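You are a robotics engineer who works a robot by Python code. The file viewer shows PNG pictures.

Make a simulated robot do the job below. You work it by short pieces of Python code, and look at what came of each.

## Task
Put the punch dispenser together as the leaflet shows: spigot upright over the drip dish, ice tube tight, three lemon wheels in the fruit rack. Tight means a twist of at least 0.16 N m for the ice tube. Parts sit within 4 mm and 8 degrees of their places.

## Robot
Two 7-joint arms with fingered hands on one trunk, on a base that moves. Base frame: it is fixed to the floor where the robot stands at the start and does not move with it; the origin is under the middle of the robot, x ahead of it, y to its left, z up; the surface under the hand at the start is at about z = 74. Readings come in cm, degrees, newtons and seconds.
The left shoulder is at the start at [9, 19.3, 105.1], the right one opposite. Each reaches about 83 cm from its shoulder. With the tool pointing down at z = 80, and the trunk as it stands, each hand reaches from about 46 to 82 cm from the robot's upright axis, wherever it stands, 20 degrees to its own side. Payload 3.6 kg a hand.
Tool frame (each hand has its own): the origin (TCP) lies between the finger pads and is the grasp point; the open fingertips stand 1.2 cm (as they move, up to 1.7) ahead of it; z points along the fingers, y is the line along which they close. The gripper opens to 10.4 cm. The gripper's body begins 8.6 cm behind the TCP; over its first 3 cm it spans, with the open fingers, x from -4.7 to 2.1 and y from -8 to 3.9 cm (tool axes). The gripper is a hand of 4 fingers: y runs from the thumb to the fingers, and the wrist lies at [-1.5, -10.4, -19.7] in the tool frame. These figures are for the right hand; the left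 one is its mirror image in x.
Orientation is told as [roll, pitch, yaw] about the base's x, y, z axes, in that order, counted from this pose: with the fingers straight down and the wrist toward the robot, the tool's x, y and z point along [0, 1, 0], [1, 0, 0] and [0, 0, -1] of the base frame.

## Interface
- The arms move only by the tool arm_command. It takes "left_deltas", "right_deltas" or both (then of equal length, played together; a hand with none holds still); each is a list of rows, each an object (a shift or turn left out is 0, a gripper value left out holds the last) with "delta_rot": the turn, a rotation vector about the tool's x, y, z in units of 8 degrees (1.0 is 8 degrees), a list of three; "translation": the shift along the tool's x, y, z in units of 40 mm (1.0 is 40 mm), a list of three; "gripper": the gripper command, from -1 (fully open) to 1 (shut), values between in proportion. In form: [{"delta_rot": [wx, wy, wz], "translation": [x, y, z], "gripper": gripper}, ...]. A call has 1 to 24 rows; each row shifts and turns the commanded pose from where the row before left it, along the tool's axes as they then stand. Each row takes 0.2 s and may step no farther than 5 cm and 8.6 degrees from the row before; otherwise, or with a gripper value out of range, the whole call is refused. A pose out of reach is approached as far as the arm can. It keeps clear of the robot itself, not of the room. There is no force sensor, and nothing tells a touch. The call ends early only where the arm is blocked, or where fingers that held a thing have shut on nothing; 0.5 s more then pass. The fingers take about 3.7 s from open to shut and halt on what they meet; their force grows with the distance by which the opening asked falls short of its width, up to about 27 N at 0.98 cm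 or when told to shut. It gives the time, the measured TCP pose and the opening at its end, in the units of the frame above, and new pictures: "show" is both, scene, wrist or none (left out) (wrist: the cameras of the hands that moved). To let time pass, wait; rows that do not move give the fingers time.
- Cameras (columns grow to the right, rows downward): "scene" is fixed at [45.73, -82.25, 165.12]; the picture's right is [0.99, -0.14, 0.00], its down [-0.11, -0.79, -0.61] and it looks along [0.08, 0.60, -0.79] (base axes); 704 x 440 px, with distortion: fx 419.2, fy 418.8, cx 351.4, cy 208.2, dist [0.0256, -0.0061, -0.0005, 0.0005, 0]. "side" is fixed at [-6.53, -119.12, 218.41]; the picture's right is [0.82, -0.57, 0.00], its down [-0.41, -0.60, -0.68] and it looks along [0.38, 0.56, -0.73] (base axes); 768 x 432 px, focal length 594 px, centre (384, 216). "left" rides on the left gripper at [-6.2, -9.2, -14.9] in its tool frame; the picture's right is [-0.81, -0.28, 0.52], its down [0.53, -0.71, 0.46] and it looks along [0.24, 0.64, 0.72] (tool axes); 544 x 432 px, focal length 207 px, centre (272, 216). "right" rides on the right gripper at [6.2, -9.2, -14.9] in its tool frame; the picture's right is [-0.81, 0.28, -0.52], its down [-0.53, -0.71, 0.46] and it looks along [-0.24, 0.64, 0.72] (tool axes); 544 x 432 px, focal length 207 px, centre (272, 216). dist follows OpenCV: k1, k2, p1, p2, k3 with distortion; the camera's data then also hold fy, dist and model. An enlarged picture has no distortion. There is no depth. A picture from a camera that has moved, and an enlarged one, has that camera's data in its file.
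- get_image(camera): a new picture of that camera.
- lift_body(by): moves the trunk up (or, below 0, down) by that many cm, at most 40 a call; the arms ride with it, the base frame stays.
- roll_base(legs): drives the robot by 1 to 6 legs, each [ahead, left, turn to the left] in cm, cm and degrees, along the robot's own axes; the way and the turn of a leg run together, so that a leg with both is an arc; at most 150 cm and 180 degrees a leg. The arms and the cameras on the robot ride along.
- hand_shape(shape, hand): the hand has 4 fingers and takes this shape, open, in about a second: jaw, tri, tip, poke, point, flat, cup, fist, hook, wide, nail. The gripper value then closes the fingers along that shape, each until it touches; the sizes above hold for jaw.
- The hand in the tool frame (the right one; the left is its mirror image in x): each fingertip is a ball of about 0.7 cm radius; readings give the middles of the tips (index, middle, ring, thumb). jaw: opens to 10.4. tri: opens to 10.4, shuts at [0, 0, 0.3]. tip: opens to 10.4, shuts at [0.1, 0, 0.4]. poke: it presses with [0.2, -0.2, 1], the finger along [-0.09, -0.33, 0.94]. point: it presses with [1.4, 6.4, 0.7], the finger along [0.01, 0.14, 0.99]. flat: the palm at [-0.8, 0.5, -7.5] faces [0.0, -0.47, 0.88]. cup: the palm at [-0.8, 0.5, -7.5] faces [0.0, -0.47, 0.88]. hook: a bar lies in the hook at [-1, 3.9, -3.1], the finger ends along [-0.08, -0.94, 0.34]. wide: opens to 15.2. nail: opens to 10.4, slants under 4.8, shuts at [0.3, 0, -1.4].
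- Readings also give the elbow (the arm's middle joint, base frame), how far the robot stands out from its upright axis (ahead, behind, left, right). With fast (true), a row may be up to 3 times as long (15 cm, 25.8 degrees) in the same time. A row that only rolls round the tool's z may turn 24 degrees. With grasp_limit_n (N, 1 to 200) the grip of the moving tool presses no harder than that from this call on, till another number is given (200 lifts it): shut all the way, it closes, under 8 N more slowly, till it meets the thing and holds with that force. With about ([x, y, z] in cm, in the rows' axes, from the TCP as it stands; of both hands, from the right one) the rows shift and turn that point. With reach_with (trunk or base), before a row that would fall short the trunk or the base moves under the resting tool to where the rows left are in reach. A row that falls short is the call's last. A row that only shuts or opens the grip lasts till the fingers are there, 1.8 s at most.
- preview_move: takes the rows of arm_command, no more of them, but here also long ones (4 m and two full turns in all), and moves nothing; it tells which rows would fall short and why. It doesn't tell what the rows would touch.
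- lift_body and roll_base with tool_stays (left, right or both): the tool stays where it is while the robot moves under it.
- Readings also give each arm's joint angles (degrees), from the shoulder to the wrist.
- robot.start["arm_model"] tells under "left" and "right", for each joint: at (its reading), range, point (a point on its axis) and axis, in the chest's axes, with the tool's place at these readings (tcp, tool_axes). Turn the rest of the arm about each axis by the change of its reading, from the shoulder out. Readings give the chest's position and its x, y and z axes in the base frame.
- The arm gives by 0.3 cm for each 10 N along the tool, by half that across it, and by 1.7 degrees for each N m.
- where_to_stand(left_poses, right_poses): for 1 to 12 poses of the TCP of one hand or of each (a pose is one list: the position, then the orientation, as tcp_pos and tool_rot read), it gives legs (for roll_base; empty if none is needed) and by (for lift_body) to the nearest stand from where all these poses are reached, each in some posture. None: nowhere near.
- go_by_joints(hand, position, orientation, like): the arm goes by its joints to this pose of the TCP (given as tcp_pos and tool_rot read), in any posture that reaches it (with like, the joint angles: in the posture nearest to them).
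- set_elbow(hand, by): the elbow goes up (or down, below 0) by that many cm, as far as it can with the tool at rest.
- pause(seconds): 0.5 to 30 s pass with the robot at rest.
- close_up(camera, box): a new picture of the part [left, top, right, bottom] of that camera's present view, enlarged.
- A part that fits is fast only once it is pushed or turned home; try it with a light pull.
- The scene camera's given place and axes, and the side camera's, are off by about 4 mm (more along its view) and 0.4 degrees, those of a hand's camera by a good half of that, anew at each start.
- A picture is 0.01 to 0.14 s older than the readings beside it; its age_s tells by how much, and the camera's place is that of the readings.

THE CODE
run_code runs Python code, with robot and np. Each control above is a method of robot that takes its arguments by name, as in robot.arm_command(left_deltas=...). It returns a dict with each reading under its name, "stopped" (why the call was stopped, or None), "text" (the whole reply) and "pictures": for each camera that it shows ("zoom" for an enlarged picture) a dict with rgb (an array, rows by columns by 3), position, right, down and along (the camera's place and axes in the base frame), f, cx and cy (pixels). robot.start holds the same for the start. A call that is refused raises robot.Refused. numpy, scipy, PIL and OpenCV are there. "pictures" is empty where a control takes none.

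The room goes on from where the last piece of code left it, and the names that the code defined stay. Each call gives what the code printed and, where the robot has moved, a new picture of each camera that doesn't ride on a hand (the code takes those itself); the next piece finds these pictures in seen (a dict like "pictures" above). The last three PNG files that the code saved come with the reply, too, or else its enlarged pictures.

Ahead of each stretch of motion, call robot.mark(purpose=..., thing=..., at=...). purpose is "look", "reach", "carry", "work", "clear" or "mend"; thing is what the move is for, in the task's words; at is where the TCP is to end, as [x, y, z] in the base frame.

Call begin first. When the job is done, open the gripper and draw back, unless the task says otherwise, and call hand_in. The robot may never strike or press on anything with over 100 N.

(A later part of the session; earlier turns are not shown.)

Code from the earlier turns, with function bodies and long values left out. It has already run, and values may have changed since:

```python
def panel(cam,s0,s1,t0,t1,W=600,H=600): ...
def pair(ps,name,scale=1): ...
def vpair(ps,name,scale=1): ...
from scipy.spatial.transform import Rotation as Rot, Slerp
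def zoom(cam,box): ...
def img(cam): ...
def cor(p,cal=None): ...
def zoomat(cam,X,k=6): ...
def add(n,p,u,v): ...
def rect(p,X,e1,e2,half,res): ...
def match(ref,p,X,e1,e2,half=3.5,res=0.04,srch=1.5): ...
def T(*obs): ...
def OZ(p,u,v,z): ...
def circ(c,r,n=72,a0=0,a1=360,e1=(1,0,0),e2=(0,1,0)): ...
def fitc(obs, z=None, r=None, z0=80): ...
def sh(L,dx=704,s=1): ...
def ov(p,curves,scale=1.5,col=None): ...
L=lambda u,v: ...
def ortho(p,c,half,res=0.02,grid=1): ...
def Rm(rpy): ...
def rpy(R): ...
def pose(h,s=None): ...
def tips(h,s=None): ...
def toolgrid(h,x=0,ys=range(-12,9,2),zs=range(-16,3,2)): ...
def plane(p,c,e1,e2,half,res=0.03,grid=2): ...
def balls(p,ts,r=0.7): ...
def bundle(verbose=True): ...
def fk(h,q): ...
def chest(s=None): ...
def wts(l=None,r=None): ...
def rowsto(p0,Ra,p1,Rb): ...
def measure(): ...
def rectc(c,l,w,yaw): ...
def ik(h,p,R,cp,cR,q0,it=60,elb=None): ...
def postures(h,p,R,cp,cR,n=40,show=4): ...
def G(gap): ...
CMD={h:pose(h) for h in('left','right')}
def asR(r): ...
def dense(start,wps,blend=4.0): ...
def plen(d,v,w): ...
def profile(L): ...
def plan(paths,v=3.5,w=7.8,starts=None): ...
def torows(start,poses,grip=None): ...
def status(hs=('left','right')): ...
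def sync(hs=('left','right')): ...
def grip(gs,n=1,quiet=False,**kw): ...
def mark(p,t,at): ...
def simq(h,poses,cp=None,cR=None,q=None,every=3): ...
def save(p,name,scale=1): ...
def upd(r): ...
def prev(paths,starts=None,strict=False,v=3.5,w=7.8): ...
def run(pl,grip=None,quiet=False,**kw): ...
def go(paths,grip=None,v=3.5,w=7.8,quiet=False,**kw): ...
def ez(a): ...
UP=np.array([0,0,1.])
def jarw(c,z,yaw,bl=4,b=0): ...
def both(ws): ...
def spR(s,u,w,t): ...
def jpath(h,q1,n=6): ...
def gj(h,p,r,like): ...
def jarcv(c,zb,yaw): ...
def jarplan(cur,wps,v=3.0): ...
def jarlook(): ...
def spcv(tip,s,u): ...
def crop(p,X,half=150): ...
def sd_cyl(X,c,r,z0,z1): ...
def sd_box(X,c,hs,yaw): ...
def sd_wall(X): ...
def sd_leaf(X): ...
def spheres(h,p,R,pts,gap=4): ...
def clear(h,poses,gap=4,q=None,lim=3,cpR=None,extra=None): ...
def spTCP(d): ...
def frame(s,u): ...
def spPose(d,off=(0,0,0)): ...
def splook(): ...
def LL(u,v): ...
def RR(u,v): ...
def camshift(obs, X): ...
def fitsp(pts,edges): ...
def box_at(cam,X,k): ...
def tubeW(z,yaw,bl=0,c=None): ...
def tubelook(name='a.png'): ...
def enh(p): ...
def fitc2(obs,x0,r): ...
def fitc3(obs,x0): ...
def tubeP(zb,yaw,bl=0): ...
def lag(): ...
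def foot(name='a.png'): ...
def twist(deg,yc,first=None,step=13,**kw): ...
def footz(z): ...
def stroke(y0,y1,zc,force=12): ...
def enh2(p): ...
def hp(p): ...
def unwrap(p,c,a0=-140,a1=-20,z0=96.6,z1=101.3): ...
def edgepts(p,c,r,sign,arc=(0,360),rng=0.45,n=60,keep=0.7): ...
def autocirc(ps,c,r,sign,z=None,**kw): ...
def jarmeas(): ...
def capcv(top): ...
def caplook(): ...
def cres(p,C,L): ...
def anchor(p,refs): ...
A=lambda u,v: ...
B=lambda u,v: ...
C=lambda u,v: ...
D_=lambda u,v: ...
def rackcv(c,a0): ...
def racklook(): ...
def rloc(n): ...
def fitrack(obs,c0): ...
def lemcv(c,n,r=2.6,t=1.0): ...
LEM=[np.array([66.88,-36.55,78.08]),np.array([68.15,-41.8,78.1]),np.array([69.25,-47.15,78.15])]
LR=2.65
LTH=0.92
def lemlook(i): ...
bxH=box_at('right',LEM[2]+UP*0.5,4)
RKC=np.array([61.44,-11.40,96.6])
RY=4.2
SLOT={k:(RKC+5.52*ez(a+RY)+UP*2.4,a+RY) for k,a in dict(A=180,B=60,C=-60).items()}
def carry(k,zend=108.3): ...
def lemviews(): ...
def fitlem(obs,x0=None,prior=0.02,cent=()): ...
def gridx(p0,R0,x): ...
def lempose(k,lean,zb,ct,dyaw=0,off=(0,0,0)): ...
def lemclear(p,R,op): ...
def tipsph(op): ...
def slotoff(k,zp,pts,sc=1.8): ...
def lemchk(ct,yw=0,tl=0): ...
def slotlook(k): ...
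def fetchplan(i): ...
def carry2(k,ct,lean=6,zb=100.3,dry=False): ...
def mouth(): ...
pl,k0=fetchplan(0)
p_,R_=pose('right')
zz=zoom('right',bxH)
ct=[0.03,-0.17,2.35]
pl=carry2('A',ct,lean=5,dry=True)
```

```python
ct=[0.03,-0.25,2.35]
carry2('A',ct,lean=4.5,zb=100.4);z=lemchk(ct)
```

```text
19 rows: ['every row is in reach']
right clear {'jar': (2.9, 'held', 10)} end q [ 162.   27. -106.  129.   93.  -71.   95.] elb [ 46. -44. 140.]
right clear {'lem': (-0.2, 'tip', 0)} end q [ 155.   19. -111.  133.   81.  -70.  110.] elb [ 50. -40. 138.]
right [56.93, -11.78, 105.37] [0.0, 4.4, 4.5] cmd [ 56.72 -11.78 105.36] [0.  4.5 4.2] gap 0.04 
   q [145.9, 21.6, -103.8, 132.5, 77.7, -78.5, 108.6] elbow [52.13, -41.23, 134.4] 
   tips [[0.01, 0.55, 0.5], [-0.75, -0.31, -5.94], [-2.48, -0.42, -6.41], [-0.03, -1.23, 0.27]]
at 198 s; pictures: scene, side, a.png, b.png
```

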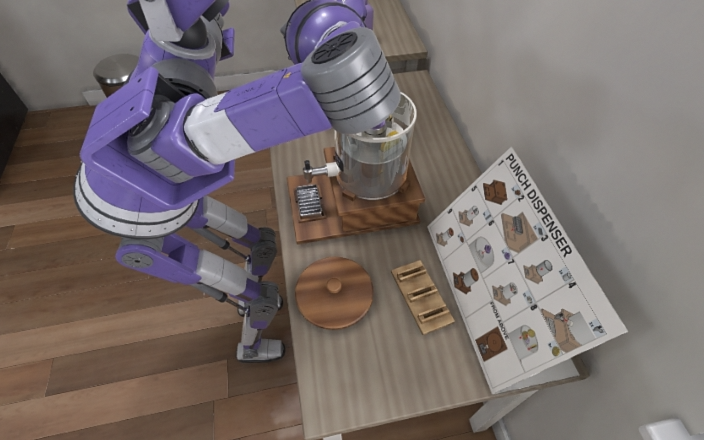

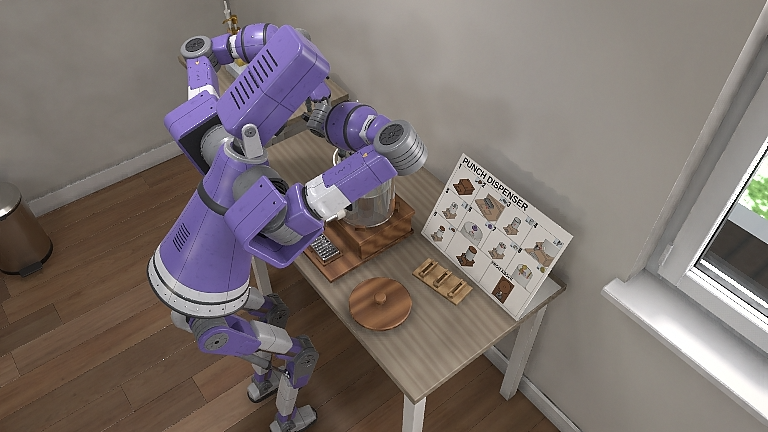

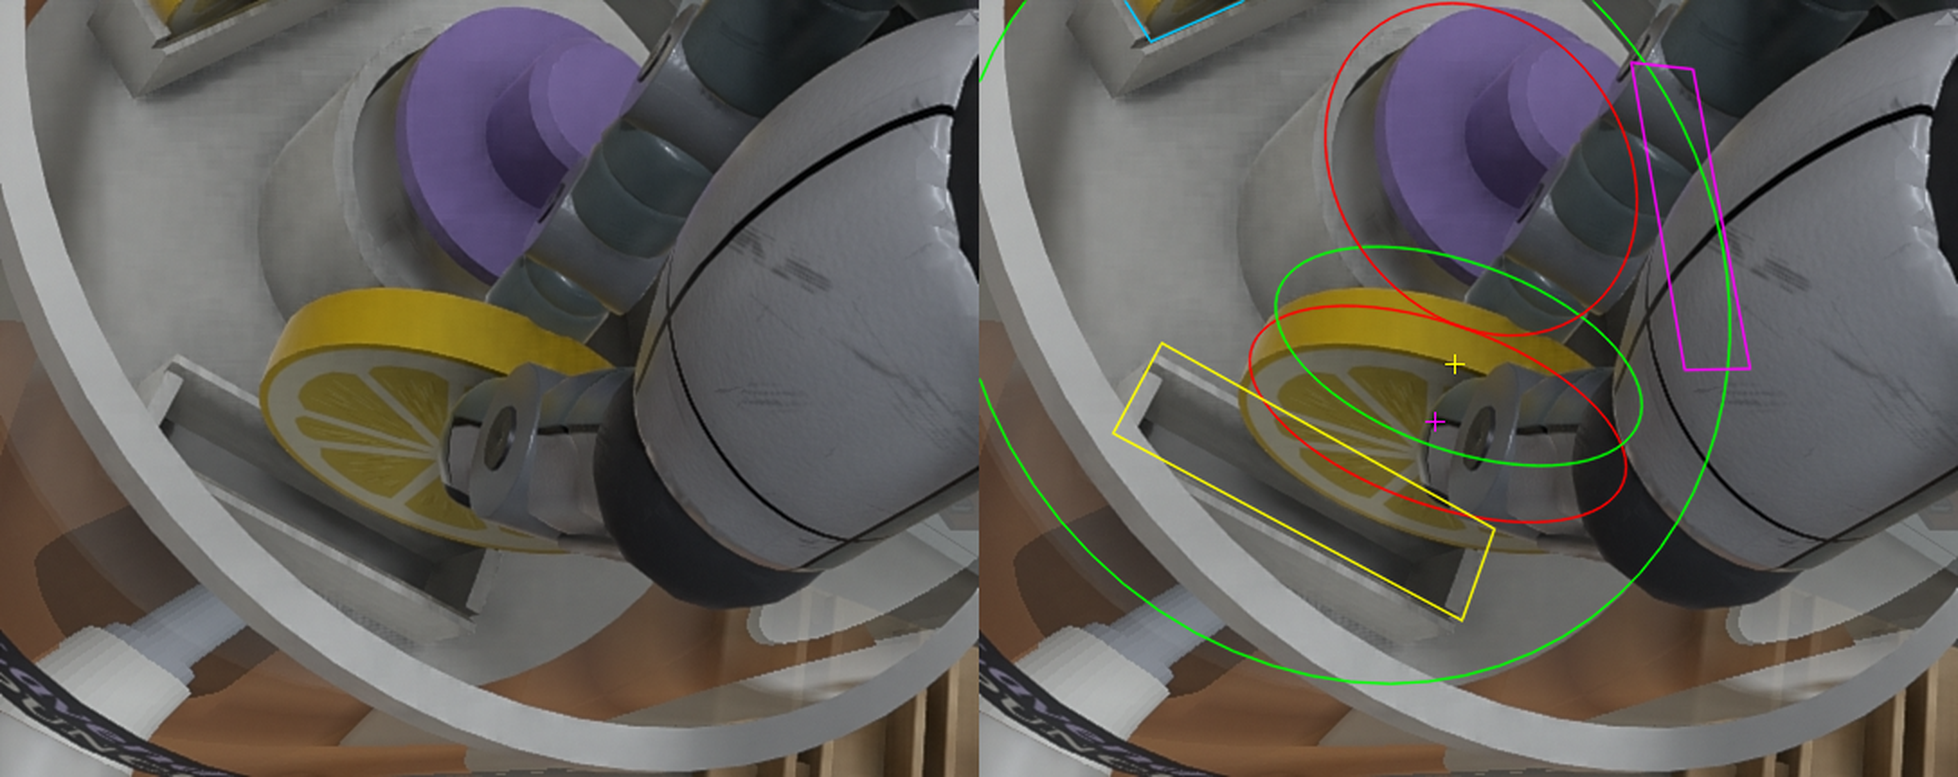

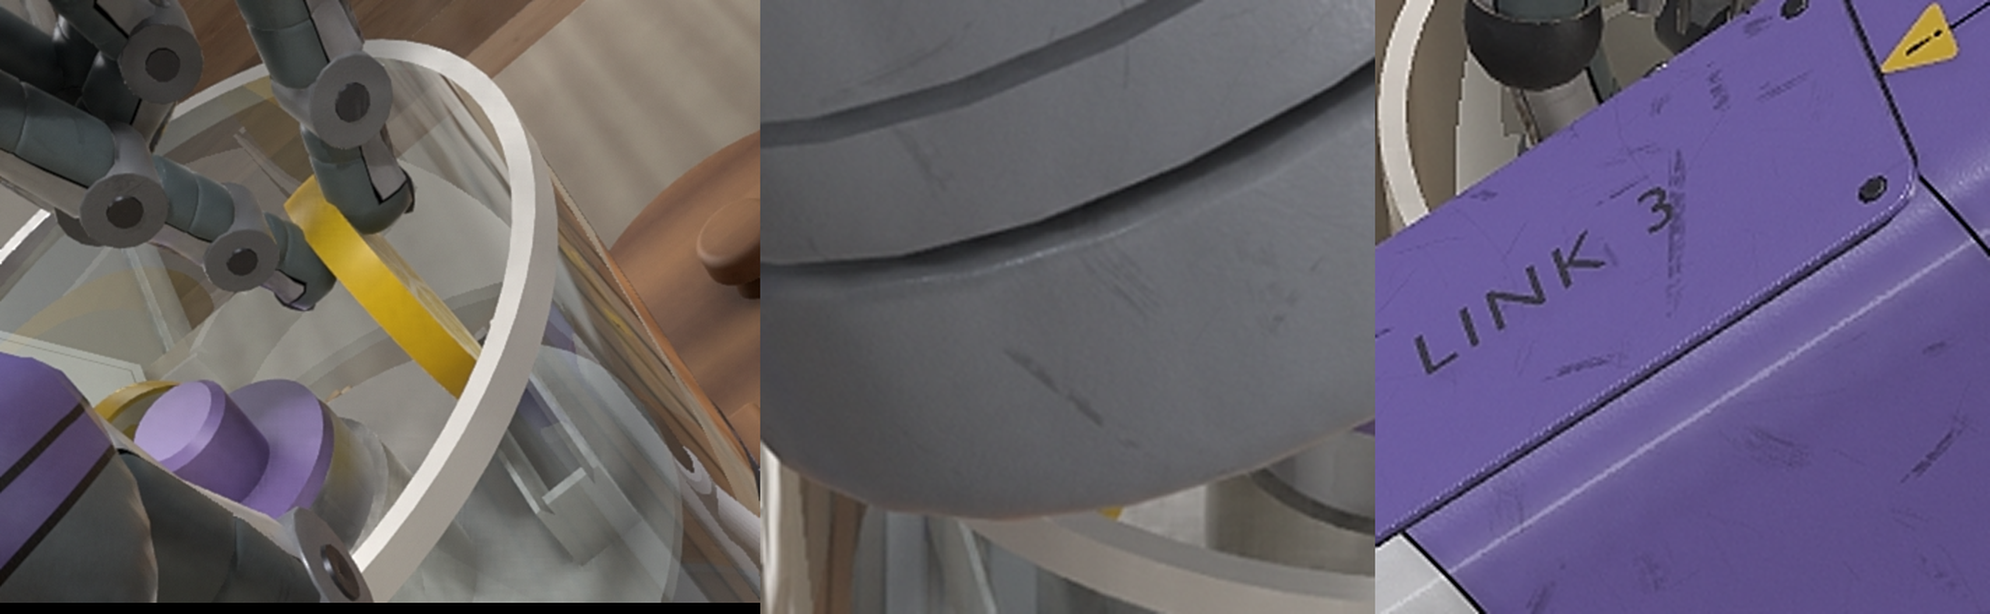

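```python
near=sh([(260,392),(280,360),(320,345),(380,344),(440,356),(480,372),(278,438),(320,476),(400,520),(480,546),(550,553)],0,1.8)
far=sh([(292,316),(340,293),(400,288),(480,299),(560,331),(605,362)],0,1.8)
x1,c1,n1=fitlem([(z[0],0,near),(z[0],1,far)],cent=[(z[0],0,(446/1.8,460/1.8))])
p_,R_=pose('right');ou=ez(SLOT['A'][1]);ta=ez(SLOT['A'][1]+90)
dn=-UP-n1*(-UP@n1);dn/=np.linalg.norm(dn);bot=c1+dn*LR;print('bottom',bot,'tilt',np.degrees(np.arcsin(n1[2])),'yaw',np.degrees(np.arctan2(n1[1],n1[0])))
for nm,(u,v) in dict(i_f=(177,355),ob=(476,622),o_mid=(165,462)).items():
    X=OZ(z[0],u/1.8,v/1.8,99.0);print(nm,X,(X-bot)@ou,(X-bot)@ta)
print((SLOT['A'][0]-bot)@ou,(SLOT['A'][0]-bot)@ta)
print('cam in tool',R_.T@(np.array(z[0]['position'])-p_))
pair([z[1],ov(z[1],lemcv(c1,n1,LR,LTH)+rackcv(RKC,RY+60),1)],'a.png',1.8)
```

```text
tool [-0.08 -0.66  2.54  0.53 -0.41] rms 0.023 c [ 56.09 -11.93 102.89] n [ 0.99  0.09 -0.07]
bottom [ 55.9  -11.94 100.25] tilt -3.994470880001837 yaw 5.035362777805312
i_f [56.28 -8.65 99.  ] -0.6123907003706872 -3.25368101183798
ob [ 55.32 -14.87  99.  ] 0.800971002058672 2.881440559410829
o_mid [54.83 -9.35 99.  ] 0.8846435811265334 -2.660452490391257
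-0.04069468161162967 -0.13443050386730732
cam in tool [  6.27  -9.43 -14.94]
at 198 s; pictures: a.png
```

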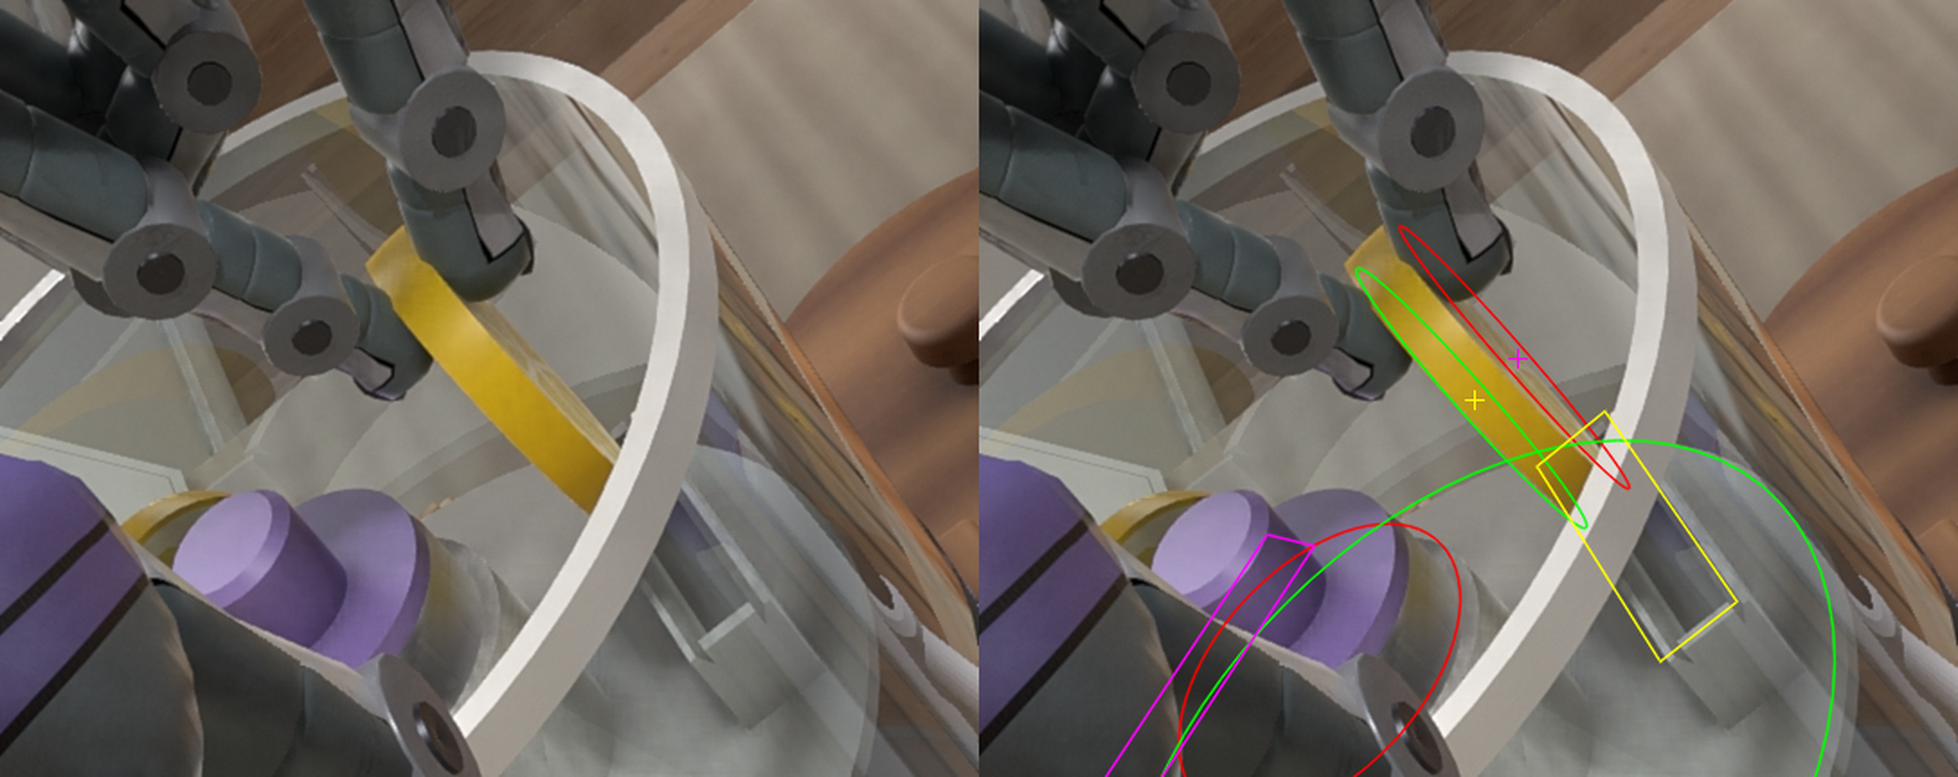

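```python
pc,Rc=CMD['right'];Rz=Rot.from_rotvec(np.radians(-0.6)*UP).as_matrix();R1=Rz@Rc
dF=0.12*ou-0.1*ta-UP*2.5
print(lemclear(pc+dF+0.3*ou,R1,0),lemclear(pc+dF,R1,0.6))
run({'right':[(pc+0.03*ou-0.08*ta-UP*0.65,R1),(pc+0.06*ou-0.1*ta-UP*1.3,R1),(pc+0.08*ou-0.1*ta-UP*1.75,R1)]})
y=mouth()
```

```text
[(0.46, 8), (1.31, 2), (1.07, 0)] [(0.31, 7), (0.65, 2), (0.18, 0)]
right [56.71, -11.75, 103.65] [0.0, 4.4, 3.7] cmd [ 56.63 -11.68 103.61] [0.  4.5 3.6] gap 0.04 
   q [143.9, 20.6, -105.5, 133.2, 74.6, -78.6, 111.3] elbow [52.49, -40.45, 133.51] 
   tips [[0.01, 0.55, 0.5], [-0.75, -0.31, -5.94], [-2.48, -0.42, -6.41], [-0.03, -1.23, 0.27]]
at 199 s; pictures: scene, side, a.png, b.png
```

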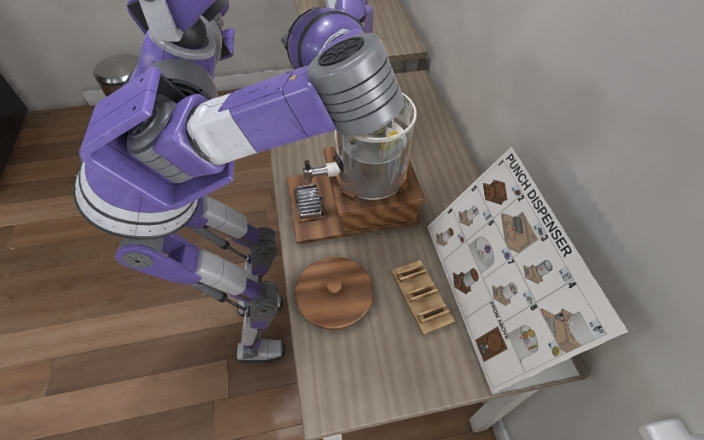

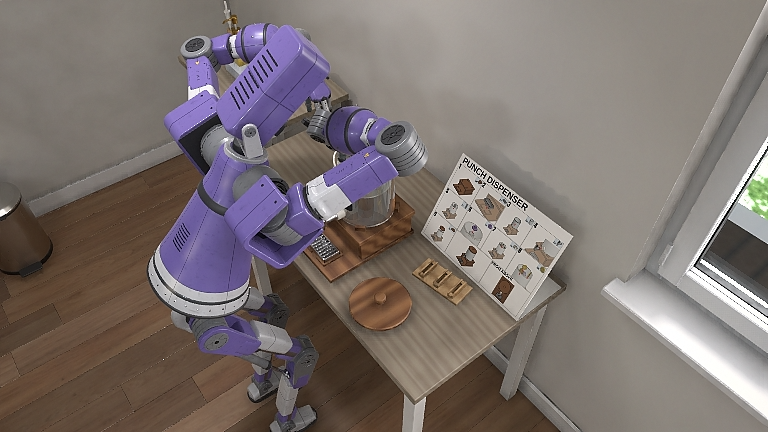

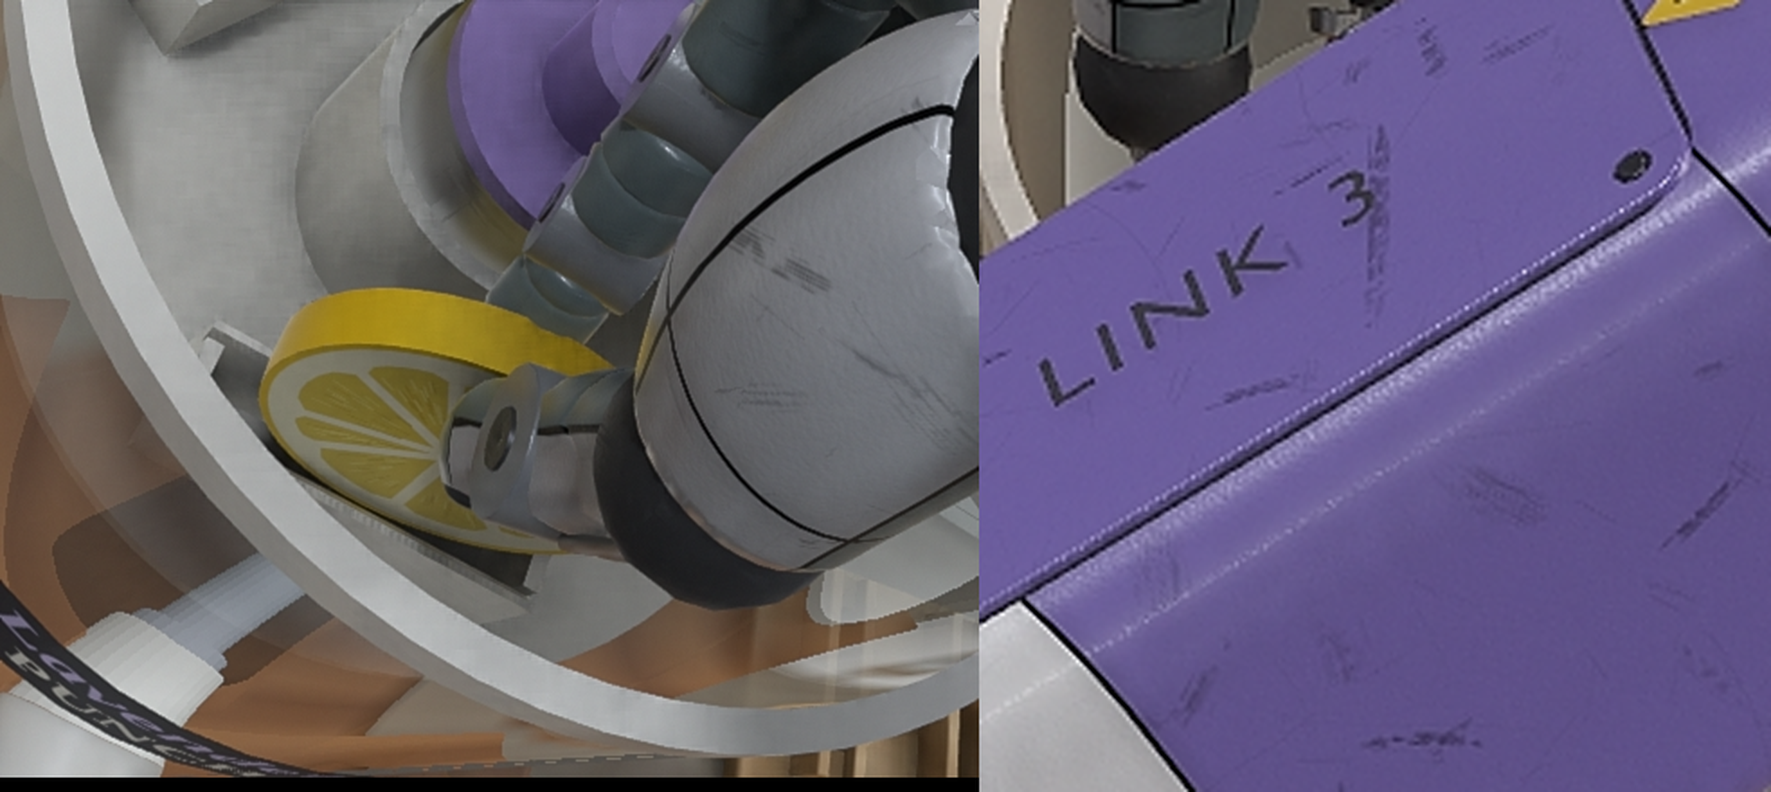

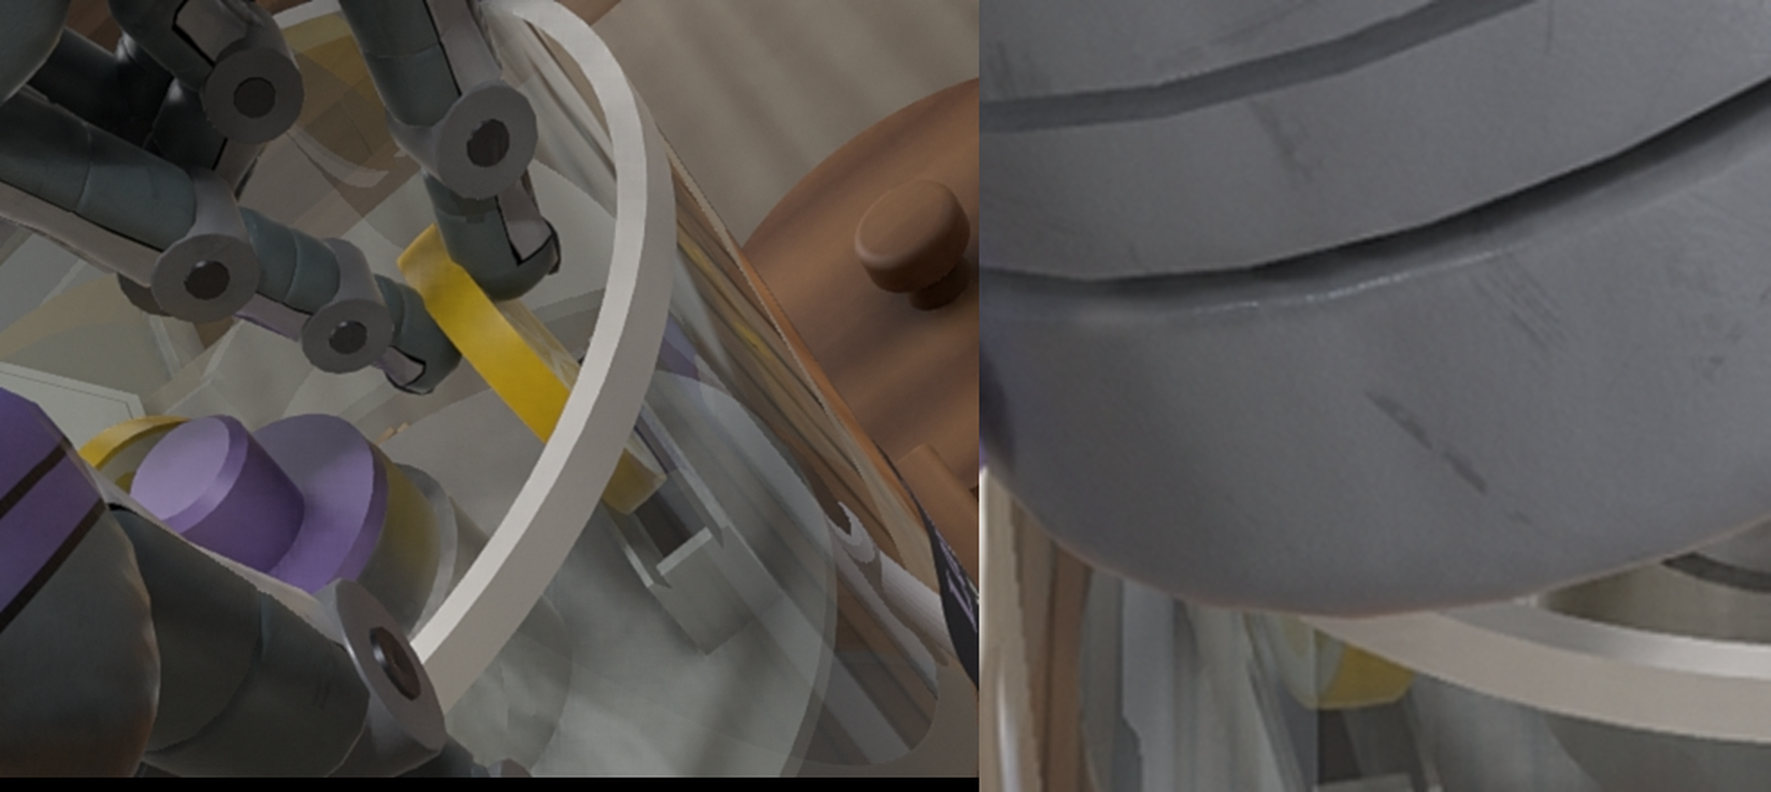

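```python
pc,Rc=CMD['right']
run({'right':[(pc+0.07*ou-UP*0.35,Rc),(pc+0.12*ou-UP*0.62,Rc)]})
y=zoom('right',bxH);save(y['rgb'],'c.png',1.5)
mark('clear','lemon wheel',CMD['right'][0]);grip({'right':G(1.4)});z=slotlook('A')
```

```text
right [56.51, -11.72, 103.14] [0.0, 4.3, 3.8] cmd [ 56.51 -11.69 102.99] [0.  4.5 3.6] gap 0.04 
   q [143.2, 20.1, -106.0, 133.4, 73.5, -78.6, 112.2] elbow [52.71, -40.47, 133.28] 
   tips [[0.01, 0.55, 0.5], [-0.75, -0.31, -5.94], [-2.48, -0.42, -6.41], [-0.03, -1.23, 0.27]]
right [56.5, -11.74, 103.16] [0.0, 4.5, 4.0] cmd [ 56.51 -11.69 102.99] [0.  4.5 3.6] gap 1.51 
   q [143.2, 20.2, -106.0, 133.5, 73.5, -78.6, 112.1] elbow [52.71, -40.47, 133.28] 
   tips [[0.05, 1.37, 0.45], [-0.92, -0.52, -4.82], [-2.46, -0.71, -5.6], [0.0, -1.49, 0.26]]
at 201 s; pictures: scene, side, c.png, a.png, b.png
```

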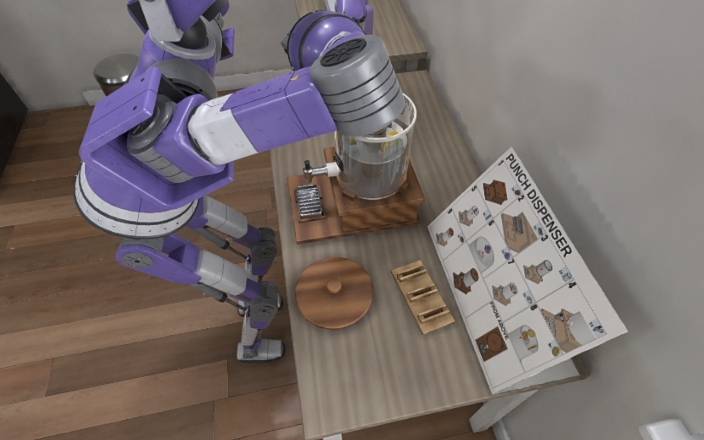

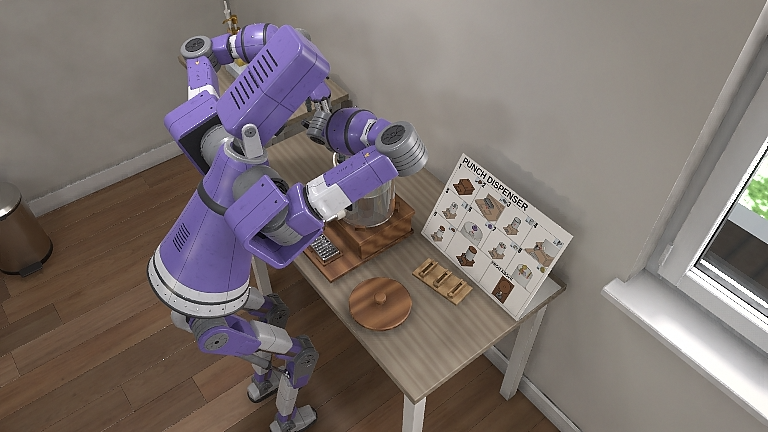

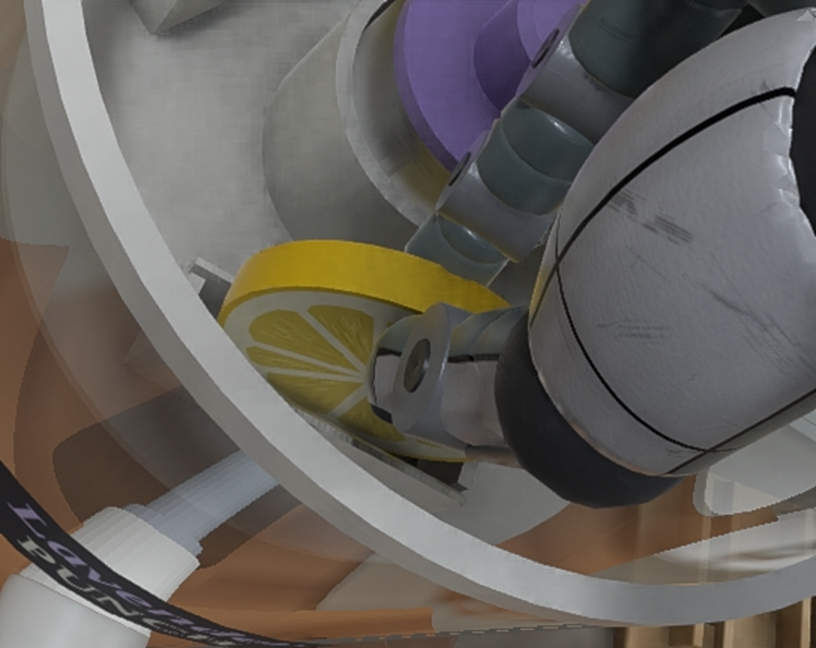

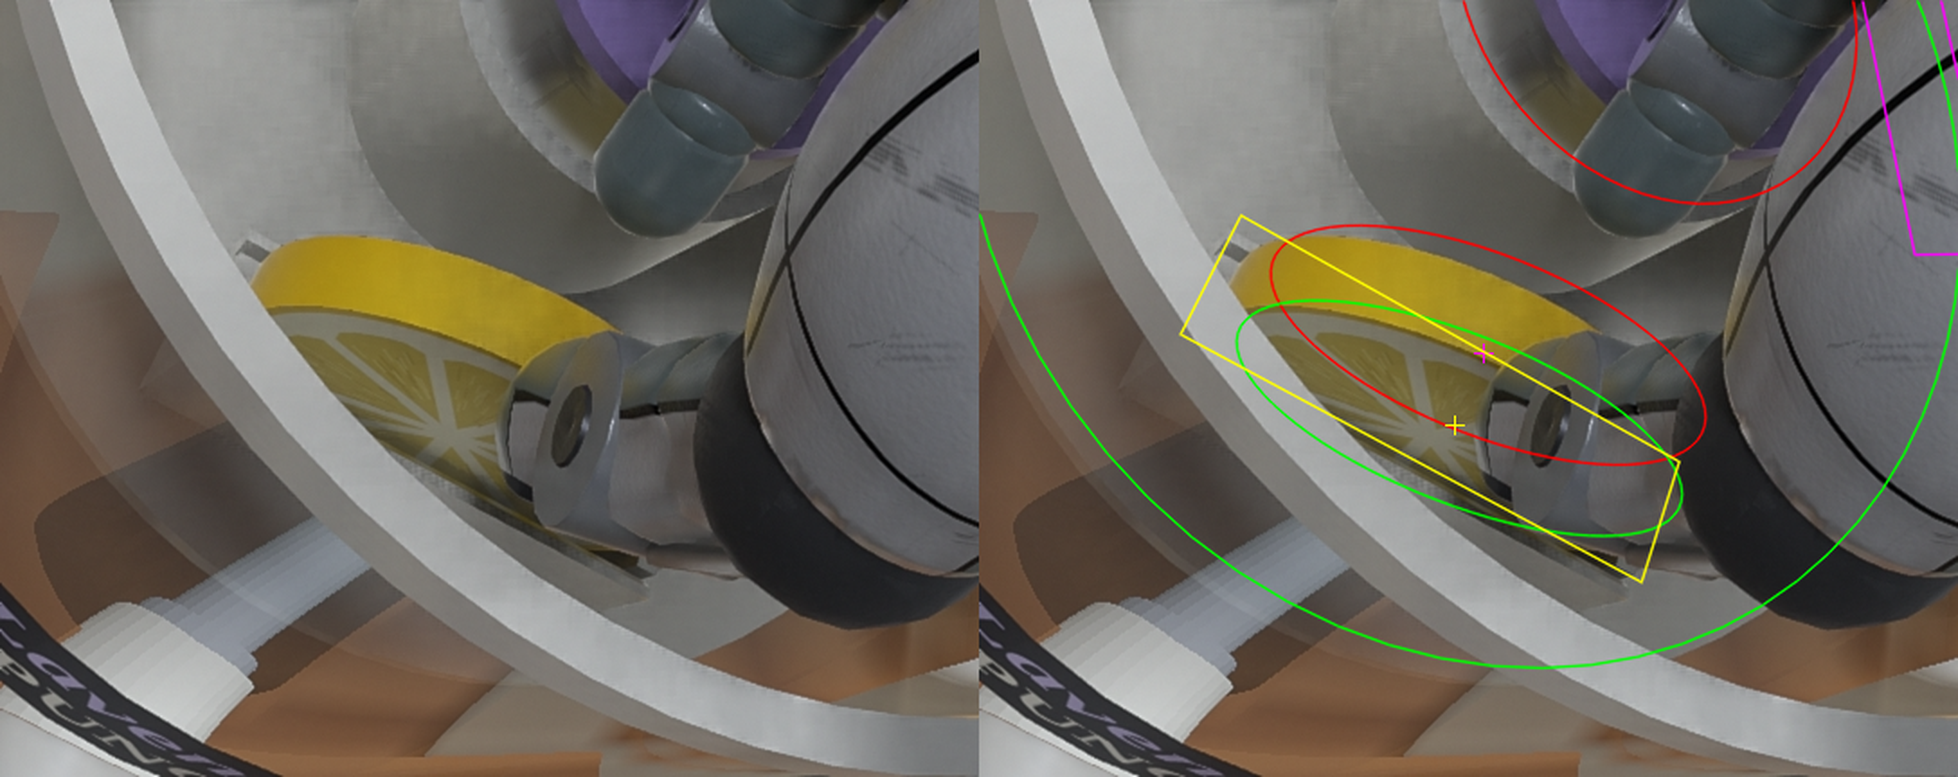

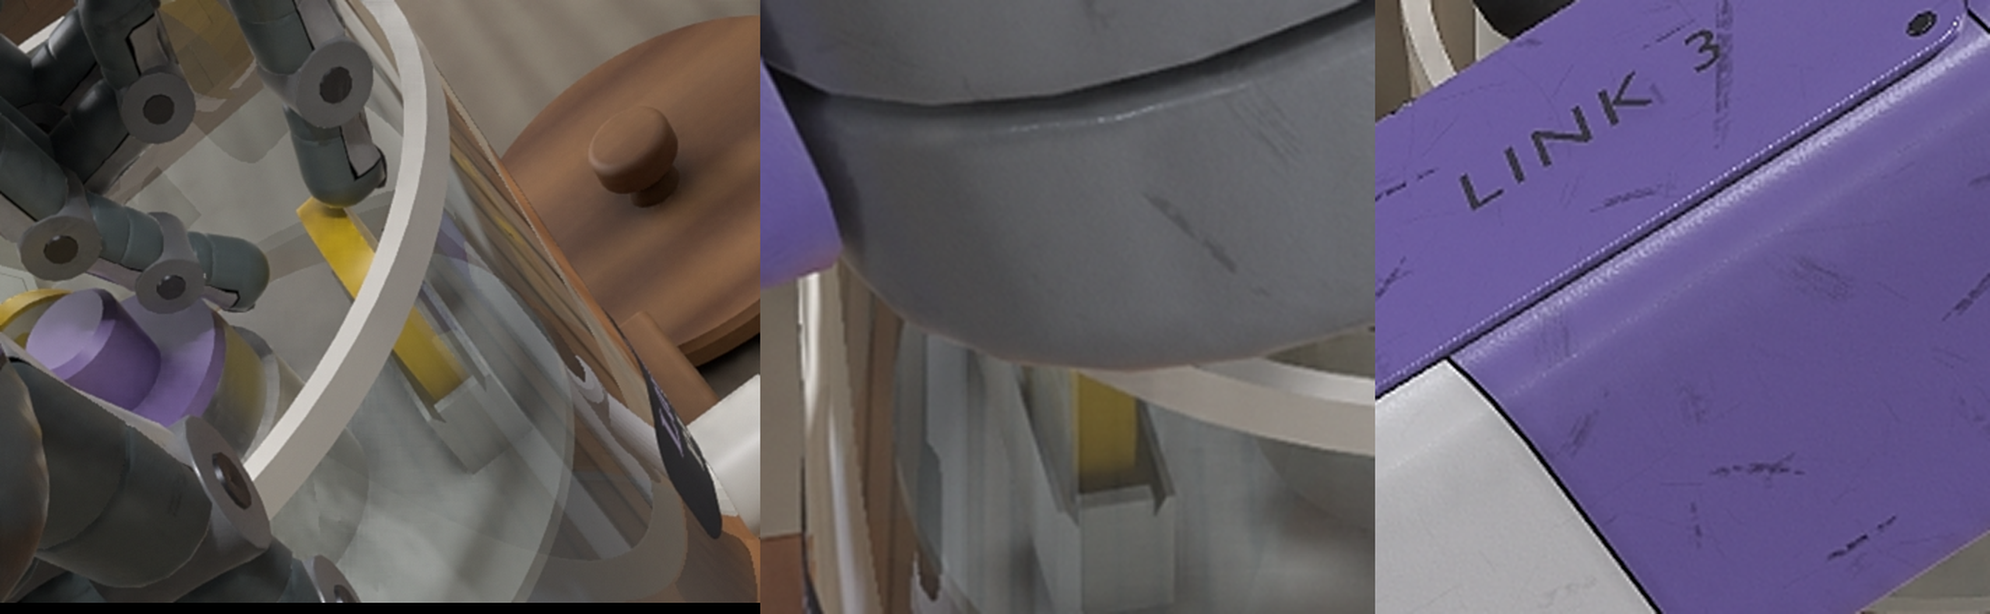

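```python
KN=np.array([48.35,-38.25,78.6])
lz=[zoomat('scene',KN-UP*2,5),zoomat('side',KN-UP*2,6),zoomat('left',KN-UP*2,6),zoomat('right',KN-UP*2,3)]
cvs=[circ(KN-UP*0.5,1.6),circ(KN-UP*2.6,9.05),circ(KN-UP*3.4,9.05),circ(KN-UP*4.5,8.3)]
pair([ov(lz[0],cvs,1.3),ov(lz[1],cvs,1.3)],'a.png');pair([ov(lz[2],cvs,1.8),ov(lz[3],[],1.8)],'b.png')
pair([zoom('scene',[470,295,620,389]),zoom('side',[470,230,590,310])],'c.png',1.4)
```

```text
at 201 s; pictures: a.png, b.png, c.png
```

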